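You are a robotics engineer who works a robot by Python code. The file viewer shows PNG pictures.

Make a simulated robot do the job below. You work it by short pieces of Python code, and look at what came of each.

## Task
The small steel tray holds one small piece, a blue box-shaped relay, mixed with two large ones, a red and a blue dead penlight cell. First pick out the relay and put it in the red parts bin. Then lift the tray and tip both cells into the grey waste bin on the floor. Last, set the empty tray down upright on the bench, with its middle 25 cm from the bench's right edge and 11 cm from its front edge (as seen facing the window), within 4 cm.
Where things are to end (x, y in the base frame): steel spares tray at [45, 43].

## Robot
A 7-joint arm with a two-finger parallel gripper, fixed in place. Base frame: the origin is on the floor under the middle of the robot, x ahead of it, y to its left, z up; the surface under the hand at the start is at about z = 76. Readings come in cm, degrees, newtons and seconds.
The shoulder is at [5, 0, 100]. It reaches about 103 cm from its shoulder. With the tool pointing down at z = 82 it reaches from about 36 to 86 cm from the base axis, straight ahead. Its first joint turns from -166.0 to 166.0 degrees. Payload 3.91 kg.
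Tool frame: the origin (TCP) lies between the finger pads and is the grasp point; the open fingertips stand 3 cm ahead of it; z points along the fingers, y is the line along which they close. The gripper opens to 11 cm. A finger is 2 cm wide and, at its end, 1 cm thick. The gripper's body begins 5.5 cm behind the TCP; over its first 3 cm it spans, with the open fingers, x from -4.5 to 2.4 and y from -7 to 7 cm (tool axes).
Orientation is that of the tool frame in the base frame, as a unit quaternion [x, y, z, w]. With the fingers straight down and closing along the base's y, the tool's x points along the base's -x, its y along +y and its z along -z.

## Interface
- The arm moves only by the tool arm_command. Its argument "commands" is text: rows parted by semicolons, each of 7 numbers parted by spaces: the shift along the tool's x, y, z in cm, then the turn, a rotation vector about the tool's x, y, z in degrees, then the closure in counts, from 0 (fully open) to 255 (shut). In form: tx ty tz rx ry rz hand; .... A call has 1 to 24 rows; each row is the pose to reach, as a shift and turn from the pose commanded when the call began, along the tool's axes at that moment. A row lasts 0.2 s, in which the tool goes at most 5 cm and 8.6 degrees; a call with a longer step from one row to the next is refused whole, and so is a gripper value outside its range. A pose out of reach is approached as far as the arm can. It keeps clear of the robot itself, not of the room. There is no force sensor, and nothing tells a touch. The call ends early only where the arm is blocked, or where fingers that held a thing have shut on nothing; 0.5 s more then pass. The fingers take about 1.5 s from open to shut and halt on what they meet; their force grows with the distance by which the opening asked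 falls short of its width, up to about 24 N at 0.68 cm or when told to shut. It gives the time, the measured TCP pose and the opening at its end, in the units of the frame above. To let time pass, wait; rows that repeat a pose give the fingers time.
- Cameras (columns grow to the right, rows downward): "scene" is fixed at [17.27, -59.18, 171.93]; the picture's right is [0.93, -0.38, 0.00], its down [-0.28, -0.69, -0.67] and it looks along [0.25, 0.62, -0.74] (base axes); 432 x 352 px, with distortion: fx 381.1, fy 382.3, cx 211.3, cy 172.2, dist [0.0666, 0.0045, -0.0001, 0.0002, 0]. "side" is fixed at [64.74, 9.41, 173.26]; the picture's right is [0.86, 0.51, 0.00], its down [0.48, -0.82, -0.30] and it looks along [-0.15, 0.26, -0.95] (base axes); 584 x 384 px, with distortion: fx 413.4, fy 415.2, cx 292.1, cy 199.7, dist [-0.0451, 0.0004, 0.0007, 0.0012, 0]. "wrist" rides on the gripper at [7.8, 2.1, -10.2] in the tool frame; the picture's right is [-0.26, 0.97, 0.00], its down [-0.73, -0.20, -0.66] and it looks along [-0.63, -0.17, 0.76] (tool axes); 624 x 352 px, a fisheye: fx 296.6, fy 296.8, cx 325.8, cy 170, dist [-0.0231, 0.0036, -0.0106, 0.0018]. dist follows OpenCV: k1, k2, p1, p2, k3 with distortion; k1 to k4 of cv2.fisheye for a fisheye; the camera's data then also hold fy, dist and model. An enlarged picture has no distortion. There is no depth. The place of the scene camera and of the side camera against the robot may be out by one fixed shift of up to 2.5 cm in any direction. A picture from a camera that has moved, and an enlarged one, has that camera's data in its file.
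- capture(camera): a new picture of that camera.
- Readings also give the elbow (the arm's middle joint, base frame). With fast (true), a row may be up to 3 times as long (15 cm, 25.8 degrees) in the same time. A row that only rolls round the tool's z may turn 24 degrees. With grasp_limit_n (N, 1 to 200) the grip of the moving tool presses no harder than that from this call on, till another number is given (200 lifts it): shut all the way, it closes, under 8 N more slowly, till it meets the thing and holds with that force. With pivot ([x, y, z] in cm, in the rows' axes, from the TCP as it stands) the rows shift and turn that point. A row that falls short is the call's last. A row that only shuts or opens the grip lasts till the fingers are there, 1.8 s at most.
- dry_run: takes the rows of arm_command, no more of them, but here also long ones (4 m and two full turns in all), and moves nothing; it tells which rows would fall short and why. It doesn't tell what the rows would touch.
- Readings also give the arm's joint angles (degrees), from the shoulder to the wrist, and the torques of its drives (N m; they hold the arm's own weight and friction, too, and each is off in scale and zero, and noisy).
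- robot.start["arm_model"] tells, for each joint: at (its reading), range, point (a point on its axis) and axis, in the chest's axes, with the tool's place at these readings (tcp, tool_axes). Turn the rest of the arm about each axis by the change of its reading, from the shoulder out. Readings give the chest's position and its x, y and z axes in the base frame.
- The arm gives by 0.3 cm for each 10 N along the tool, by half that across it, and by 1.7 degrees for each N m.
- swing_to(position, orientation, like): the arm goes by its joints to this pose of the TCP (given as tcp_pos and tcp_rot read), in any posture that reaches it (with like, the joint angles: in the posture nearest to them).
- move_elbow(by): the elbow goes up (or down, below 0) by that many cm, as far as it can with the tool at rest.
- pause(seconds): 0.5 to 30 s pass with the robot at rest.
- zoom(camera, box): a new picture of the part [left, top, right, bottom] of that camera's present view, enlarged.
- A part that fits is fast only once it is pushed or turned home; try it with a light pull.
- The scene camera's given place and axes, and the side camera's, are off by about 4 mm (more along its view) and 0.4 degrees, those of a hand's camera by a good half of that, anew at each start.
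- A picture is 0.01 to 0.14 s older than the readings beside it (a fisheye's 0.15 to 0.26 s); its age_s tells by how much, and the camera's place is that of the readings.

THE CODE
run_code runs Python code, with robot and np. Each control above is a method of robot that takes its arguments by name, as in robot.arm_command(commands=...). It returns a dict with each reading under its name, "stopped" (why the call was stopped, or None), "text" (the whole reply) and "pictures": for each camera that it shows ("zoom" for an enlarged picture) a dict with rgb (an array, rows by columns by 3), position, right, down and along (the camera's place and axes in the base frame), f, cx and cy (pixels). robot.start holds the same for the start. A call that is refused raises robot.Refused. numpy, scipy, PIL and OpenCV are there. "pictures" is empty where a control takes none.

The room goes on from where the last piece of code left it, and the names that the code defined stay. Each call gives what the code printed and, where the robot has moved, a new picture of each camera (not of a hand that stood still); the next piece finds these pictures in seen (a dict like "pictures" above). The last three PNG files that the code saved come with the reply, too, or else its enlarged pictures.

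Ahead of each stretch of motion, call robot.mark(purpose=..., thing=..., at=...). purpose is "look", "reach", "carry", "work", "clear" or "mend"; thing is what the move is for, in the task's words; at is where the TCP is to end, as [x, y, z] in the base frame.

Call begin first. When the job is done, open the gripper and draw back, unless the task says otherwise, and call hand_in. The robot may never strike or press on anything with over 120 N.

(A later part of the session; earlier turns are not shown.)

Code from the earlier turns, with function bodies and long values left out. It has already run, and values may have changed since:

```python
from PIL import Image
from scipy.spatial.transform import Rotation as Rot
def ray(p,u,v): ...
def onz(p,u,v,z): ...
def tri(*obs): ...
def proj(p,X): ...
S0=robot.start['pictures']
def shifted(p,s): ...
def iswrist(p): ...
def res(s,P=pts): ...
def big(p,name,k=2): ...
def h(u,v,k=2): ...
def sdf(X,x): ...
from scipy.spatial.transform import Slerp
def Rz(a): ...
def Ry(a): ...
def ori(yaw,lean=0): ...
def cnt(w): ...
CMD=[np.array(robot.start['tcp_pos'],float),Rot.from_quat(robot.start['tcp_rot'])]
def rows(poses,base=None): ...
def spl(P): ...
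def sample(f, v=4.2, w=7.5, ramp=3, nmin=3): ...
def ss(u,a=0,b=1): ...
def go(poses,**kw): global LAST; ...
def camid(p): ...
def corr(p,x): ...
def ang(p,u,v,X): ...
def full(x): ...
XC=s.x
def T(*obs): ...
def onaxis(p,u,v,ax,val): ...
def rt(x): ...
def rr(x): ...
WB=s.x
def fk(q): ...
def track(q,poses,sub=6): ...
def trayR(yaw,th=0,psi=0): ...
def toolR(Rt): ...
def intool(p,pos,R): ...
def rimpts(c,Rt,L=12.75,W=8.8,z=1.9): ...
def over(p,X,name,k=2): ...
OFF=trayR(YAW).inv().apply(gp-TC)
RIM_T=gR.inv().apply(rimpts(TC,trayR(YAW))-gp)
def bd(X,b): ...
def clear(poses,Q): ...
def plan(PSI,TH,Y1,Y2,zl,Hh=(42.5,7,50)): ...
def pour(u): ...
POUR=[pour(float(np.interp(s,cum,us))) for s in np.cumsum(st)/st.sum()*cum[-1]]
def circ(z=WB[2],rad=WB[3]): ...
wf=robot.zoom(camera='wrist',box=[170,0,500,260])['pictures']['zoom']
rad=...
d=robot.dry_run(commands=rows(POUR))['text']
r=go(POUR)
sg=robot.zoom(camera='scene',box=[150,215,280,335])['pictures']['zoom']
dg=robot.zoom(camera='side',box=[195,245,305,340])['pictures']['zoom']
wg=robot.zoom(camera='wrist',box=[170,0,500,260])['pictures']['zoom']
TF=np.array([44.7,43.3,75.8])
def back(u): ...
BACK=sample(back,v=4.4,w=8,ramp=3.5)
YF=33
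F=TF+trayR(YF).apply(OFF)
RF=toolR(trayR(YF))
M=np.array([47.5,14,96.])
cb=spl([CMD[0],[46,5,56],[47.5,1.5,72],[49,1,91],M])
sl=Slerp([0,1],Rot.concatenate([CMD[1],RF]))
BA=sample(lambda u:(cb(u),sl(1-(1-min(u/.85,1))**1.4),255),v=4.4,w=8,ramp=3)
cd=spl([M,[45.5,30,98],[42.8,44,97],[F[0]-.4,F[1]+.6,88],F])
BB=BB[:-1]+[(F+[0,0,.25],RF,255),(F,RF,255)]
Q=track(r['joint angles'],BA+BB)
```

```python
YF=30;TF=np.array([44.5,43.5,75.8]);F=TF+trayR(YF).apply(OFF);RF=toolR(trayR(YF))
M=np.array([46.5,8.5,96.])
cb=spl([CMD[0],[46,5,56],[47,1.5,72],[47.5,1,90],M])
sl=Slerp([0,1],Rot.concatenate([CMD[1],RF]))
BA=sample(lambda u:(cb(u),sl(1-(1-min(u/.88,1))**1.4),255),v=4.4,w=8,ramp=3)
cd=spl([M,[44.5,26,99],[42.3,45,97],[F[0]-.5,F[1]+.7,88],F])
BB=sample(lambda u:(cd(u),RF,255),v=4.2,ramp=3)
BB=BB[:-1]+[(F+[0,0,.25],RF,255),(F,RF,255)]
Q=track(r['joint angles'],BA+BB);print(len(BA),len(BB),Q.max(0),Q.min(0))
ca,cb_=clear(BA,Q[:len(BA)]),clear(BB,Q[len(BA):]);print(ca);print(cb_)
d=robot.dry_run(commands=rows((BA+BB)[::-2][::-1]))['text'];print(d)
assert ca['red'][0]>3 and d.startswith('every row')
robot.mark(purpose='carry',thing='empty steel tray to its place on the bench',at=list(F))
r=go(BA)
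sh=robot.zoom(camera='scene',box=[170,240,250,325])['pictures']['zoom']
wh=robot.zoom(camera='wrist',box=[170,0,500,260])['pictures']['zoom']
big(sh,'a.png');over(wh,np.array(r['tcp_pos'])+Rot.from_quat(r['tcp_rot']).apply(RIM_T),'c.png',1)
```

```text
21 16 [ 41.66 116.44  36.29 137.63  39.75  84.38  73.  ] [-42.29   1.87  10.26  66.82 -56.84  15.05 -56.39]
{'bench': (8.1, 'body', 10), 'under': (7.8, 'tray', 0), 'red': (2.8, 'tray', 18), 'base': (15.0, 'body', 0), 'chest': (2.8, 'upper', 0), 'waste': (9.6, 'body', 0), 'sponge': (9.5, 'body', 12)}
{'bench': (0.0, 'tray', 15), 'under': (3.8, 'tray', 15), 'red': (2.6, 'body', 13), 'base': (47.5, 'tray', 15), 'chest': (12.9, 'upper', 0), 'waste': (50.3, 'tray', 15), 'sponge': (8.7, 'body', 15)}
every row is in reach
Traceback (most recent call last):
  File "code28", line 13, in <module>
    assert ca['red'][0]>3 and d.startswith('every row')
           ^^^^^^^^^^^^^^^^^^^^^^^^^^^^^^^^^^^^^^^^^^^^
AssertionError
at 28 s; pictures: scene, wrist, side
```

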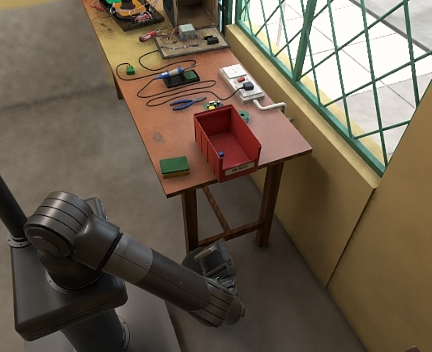

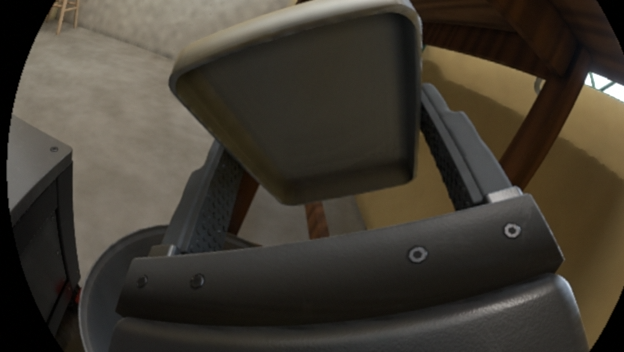

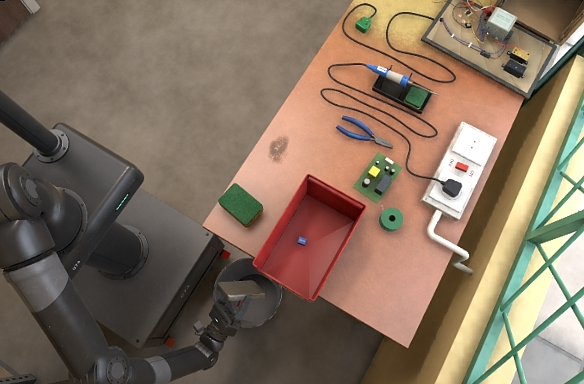

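```python
M=np.array([46.5,7.5,96.])
cb=spl([CMD[0],[46,5,56],[47,1,72],[47.5,0,90],M])
BA=sample(lambda u:(cb(u),sl(1-(1-min(u/.88,1))**1.4),255),v=4.4,w=8,ramp=3)
Q=track(r['joint angles'],BA);ca=clear(BA,Q);print(ca)
d=robot.dry_run(commands=rows(BA))['text'];print(d)
assert ca['red'][0]>3 and d.startswith('every row')
robot.mark(purpose='carry',thing='empty steel tray to its place on the bench',at=list(F))
r=go(BA)
sh=robot.zoom(camera='scene',box=[170,240,250,325])['pictures']['zoom']
wh=robot.zoom(camera='wrist',box=[170,0,500,260])['pictures']['zoom']
big(sh,'a.png');over(wh,np.array(r['tcp_pos'])+Rot.from_quat(r['tcp_rot']).apply(RIM_T),'c.png',1)
```

```text
{'bench': (8.5, 'body', 10), 'under': (7.8, 'tray', 0), 'red': (3.5, 'tray', 18), 'base': (15.0, 'body', 0), 'chest': (2.8, 'upper', 0), 'waste': (9.6, 'body', 0), 'sponge': (10.0, 'body', 12)}
every row is in reach
t: 32.5
tcp_pos: [46.69, 7.27, 95.87]
tcp_rot: [-0.256, 0.949, 0.049, 0.177]
width: 8.93
joint angles: [25.4, 2.4, 31.7, 135.2, 18.1, 24.5, -39.4]
joint torques: [0.06, -9.55, 0.48, -11.25, -0.06, -0.52, -0.12]
elbow: [10.46, -0.04, 141.88]
joints allow a turn about the tool's z of: [210.0, -130.0]
chest position: [0.03, 0.05, 99.92]
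chest axes: [[1.0, -0.0002, 0.0], [0.0002, 1.0, 0.0], [0.0, 0.0, 1.0]]
stopped None err [ 0.19 -0.23 -0.13] [ 0.2  -0.08  0.22]
at 32 s; pictures: scene, wrist, side, a.png, c.png
```

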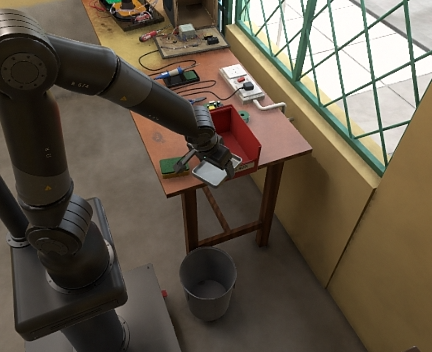

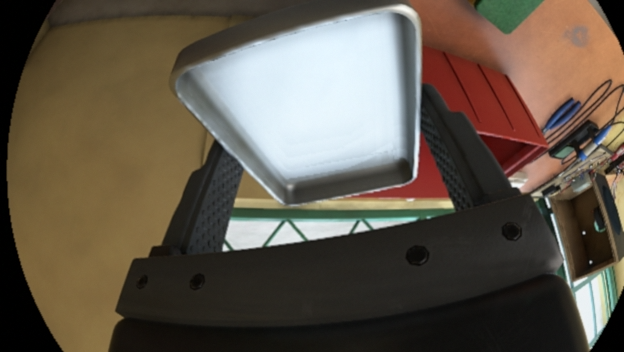

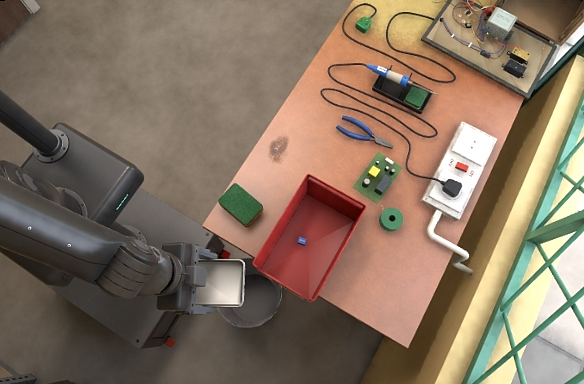

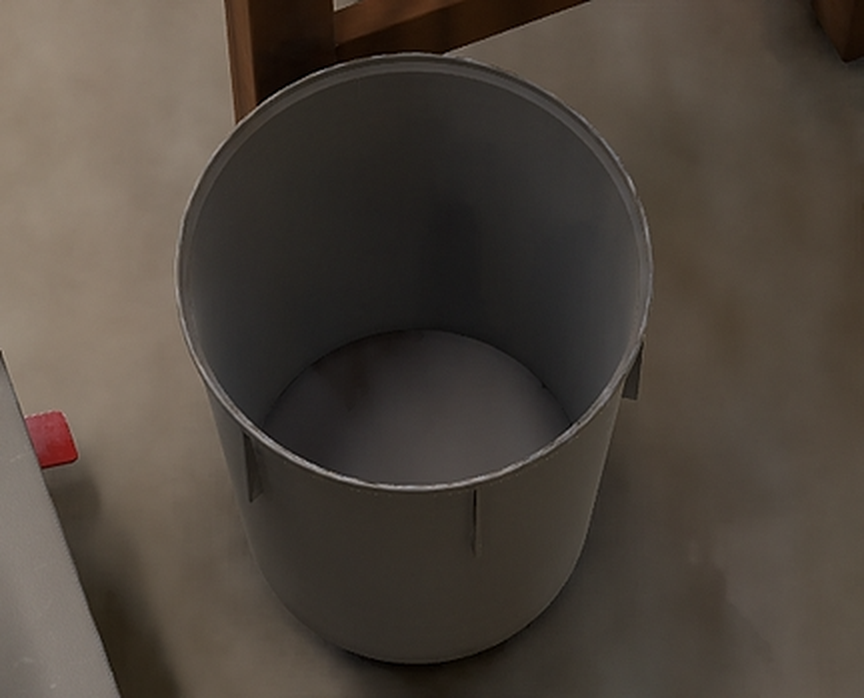

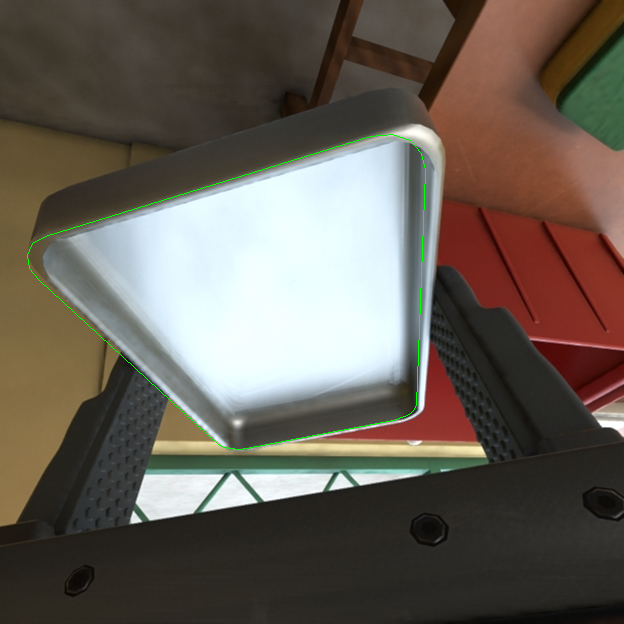

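```python
cd=spl([M,[44.5,26,99],[42.3,45,97],[F[0]-.5,F[1]+.7,88],F])
BB=sample(lambda u:(cd(u),RF,255),v=4.0,ramp=3)
BB=BB[:-1]+[(F+[0,0,.25],RF,255),(F,RF,255)]
Q=track(r['joint angles'],BB);cb_=clear(BB,Q);print(cb_)
d=robot.dry_run(commands=rows(BB))['text'];print(d)
assert cb_['red'][0]>2 and d.startswith('every row')
robot.mark(purpose='carry',thing='empty steel tray to its place on the bench',at=list(F))
r=go(BB)
di=robot.zoom(camera='side',box=[200,250,300,335])['pictures']['zoom']
si=robot.zoom(camera='scene',box=[115,80,235,180])['pictures']['zoom']
wi=robot.zoom(camera='wrist',box=[170,0,500,260])['pictures']['zoom']
big(di,'a.png');over(si,rimpts(TF,trayR(YF)),'b.png');over(wi,rimpts(TF,trayR(YF)),'c.png',1)
```

```text
{'bench': (0.0, 'tray', 16), 'under': (3.8, 'tray', 16), 'red': (2.6, 'body', 14), 'base': (47.5, 'tray', 16), 'chest': (12.9, 'upper', 0), 'waste': (50.3, 'tray', 16), 'sponge': (8.7, 'body', 16)}
every row is in reach
t: 36.1
tcp_pos: [43.74, 43.24, 79.28]
tcp_rot: [-0.256, 0.949, 0.05, 0.176]
width: 8.93
joint angles: [-41.6, 36.8, 11.0, 114.7, -57.4, 15.6, 73.2]
joint torques: [0.53, -24.33, 1.36, -8.38, -0.4, -0.12, -0.05]
elbow: [25.63, 19.56, 131.28]
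joints allow a turn about the tool's z of: [210.0, -260.0]
chest position: [0.03, 0.06, 99.92]
chest axes: [[1.0, -0.0002, -0.0001], [0.0002, 1.0, -0.0001], [0.0001, 0.0001, 1.0]]
stopped None err [0.18 0.14 0.13] [0.28 0.06 0.24]
at 36 s; pictures: scene, wrist, side, a.png, b.png, c.png
```

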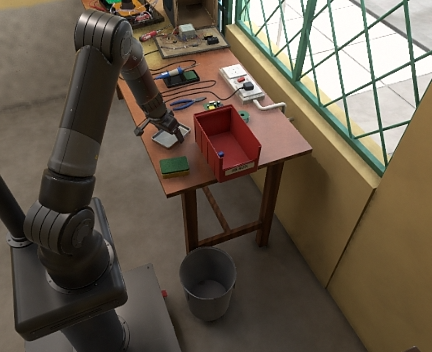

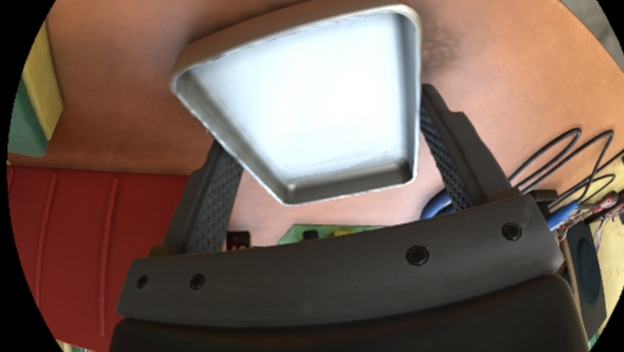

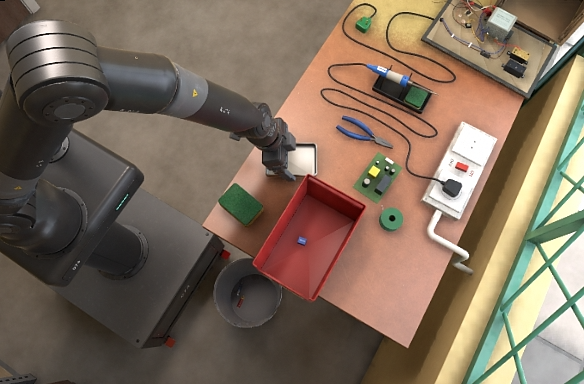

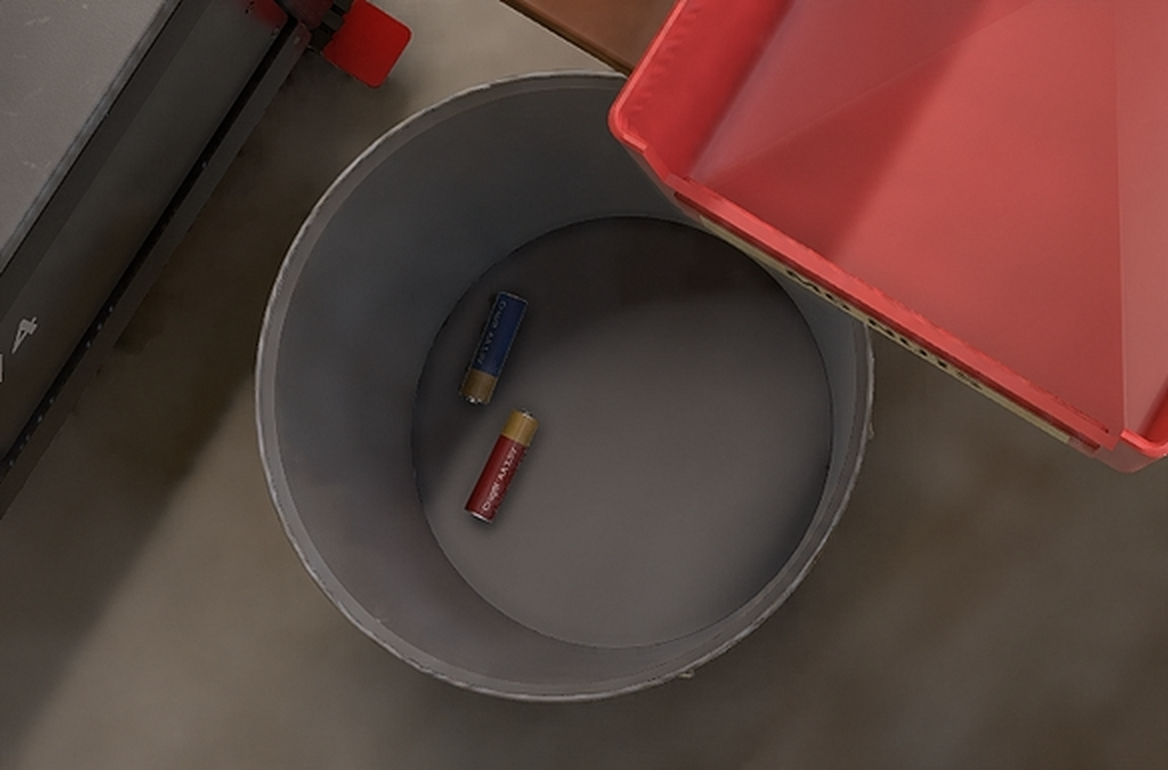

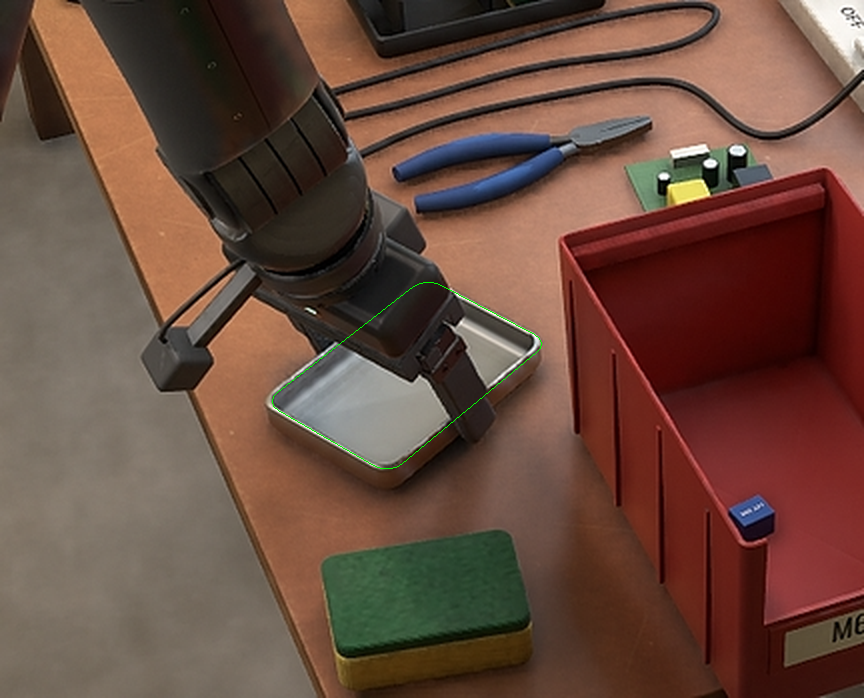

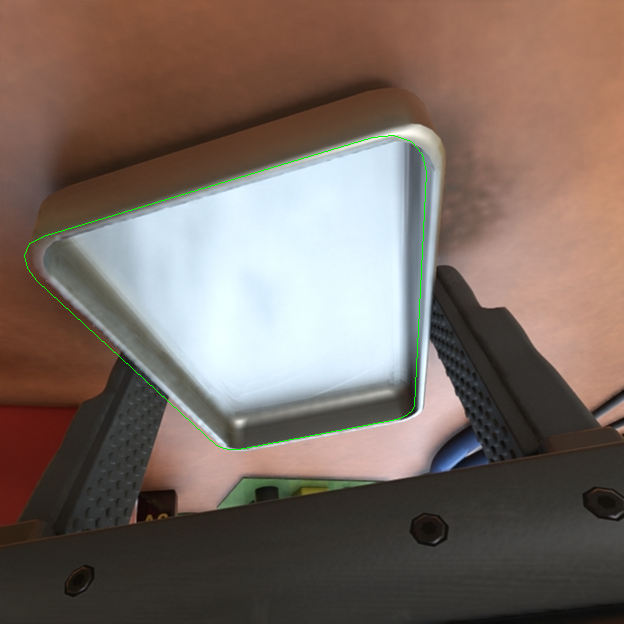

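```python
E=F+np.array([-4,0,19])
robot.mark(purpose='clear',thing='empty steel tray',at=list(E))
ce=spl([F,F+[-.5,0,9],E])
P=[(F,RF,0)]+sample(lambda u:(ce(u),RF,0),v=4,ramp=3)
r=go(P)
dj=robot.zoom(camera='side',box=[190,100,420,310])['pictures']['zoom']
sj=robot.zoom(camera='scene',box=[115,80,275,200])['pictures']['zoom']
over(dj,rimpts(TF,trayR(YF)),'a.png');over(sj,rimpts(TF,trayR(YF)),'b.png')
now=robot.capture(camera='side')['pictures']['side']['rgb'].astype(float)
Image.fromarray(np.clip(np.abs(now-S0['side']['rgb'])*3,0,255).astype(np.uint8)).save('c.png')
```

```text
t: 38.9
tcp_pos: [39.5, 43.14, 98.21]
tcp_rot: [-0.256, 0.949, 0.05, 0.177]
width: 10.96
joint angles: [-26.7, 17.5, 32.2, 113.8, -31.9, 35.8, 49.5]
joint torques: [0.77, -16.32, 2.6, -11.11, -0.42, -0.46, -0.01]
elbow: [18.54, 8.74, 139.07]
joints allow a turn about the tool's z of: [190.0, -250.0]
chest position: [0.03, 0.06, 99.92]
chest axes: [[1.0, -0.0002, 0.0], [0.0002, 1.0, -0.0001], [0.0, 0.0001, 1.0]]
stopped None err [-0.06  0.04  0.06] [ 0.31 -0.05  0.24]
at 39 s; pictures: scene, wrist, side, a.png, b.png, c.png
```

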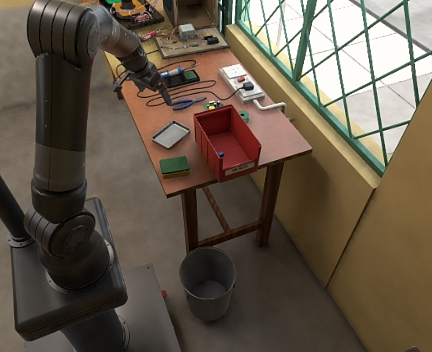

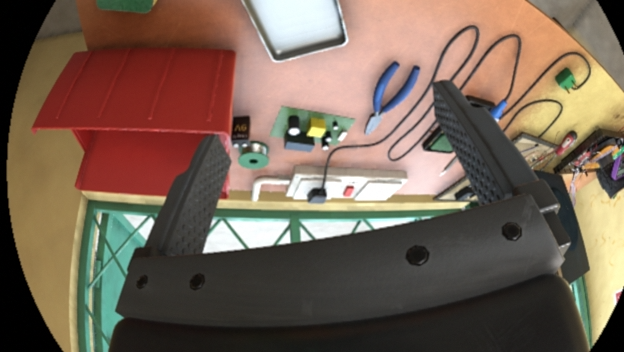

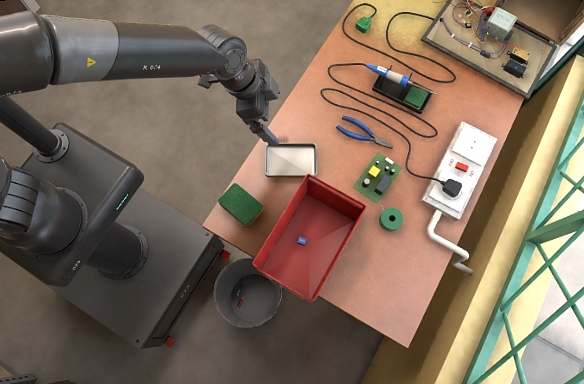

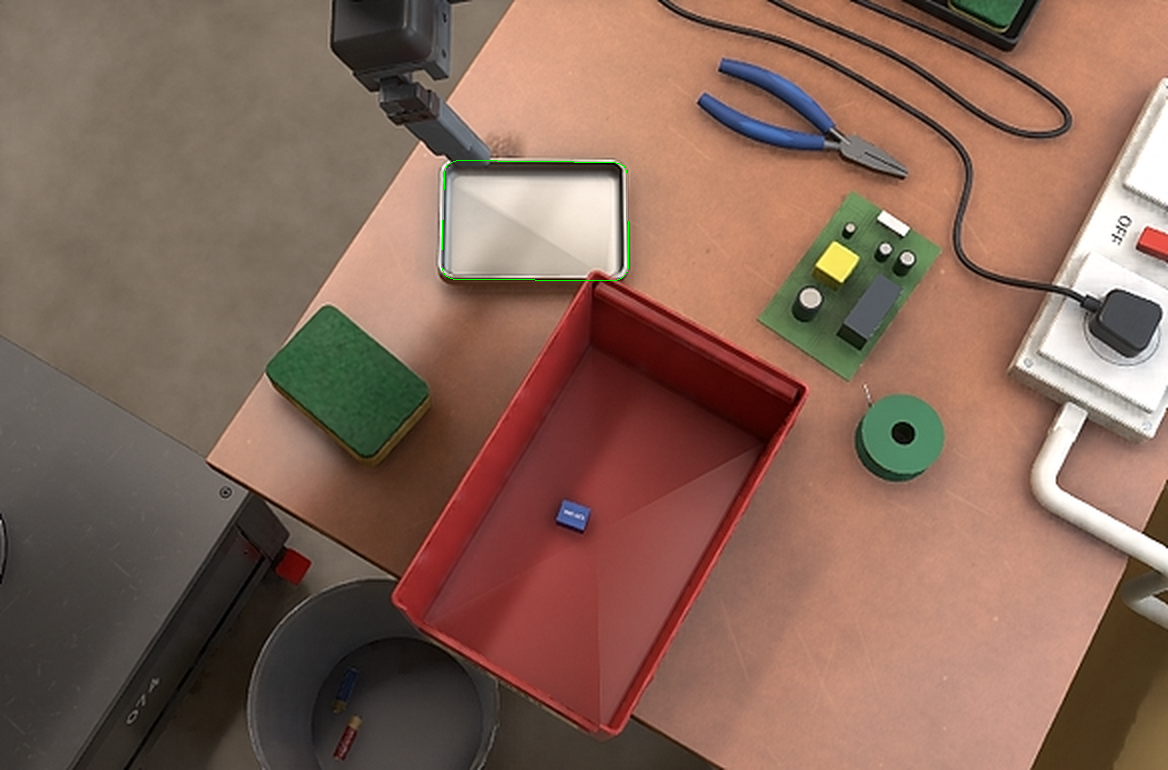

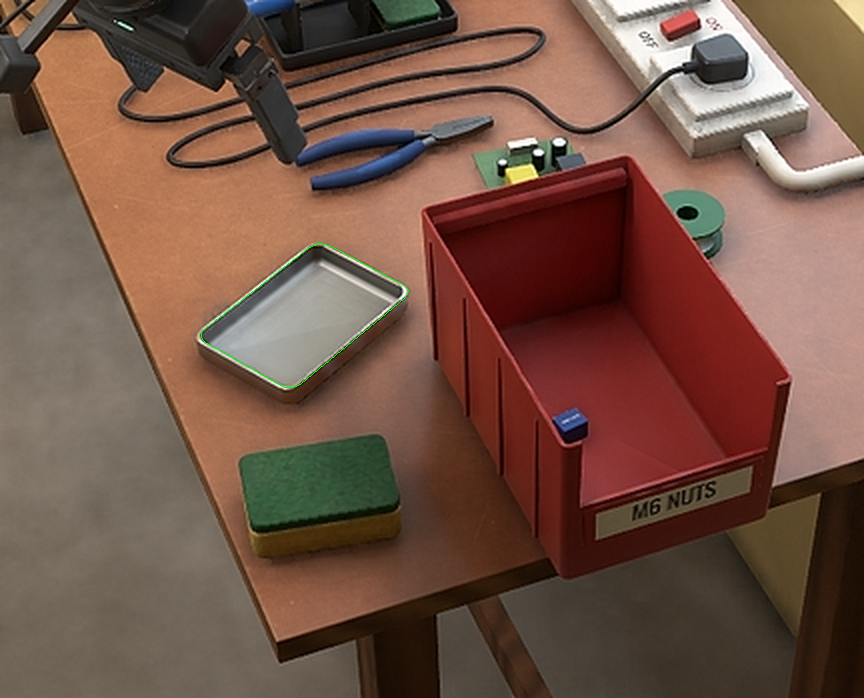

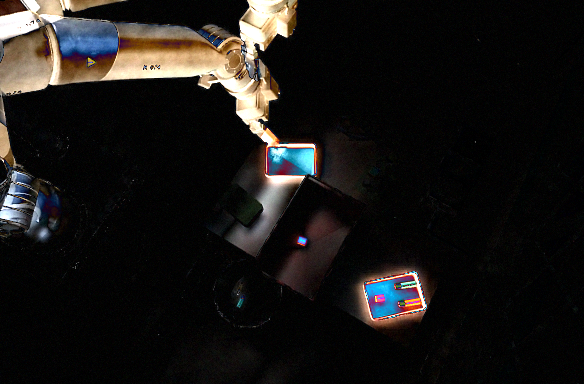

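Request:
hand_in()

```text
Handed in.
```

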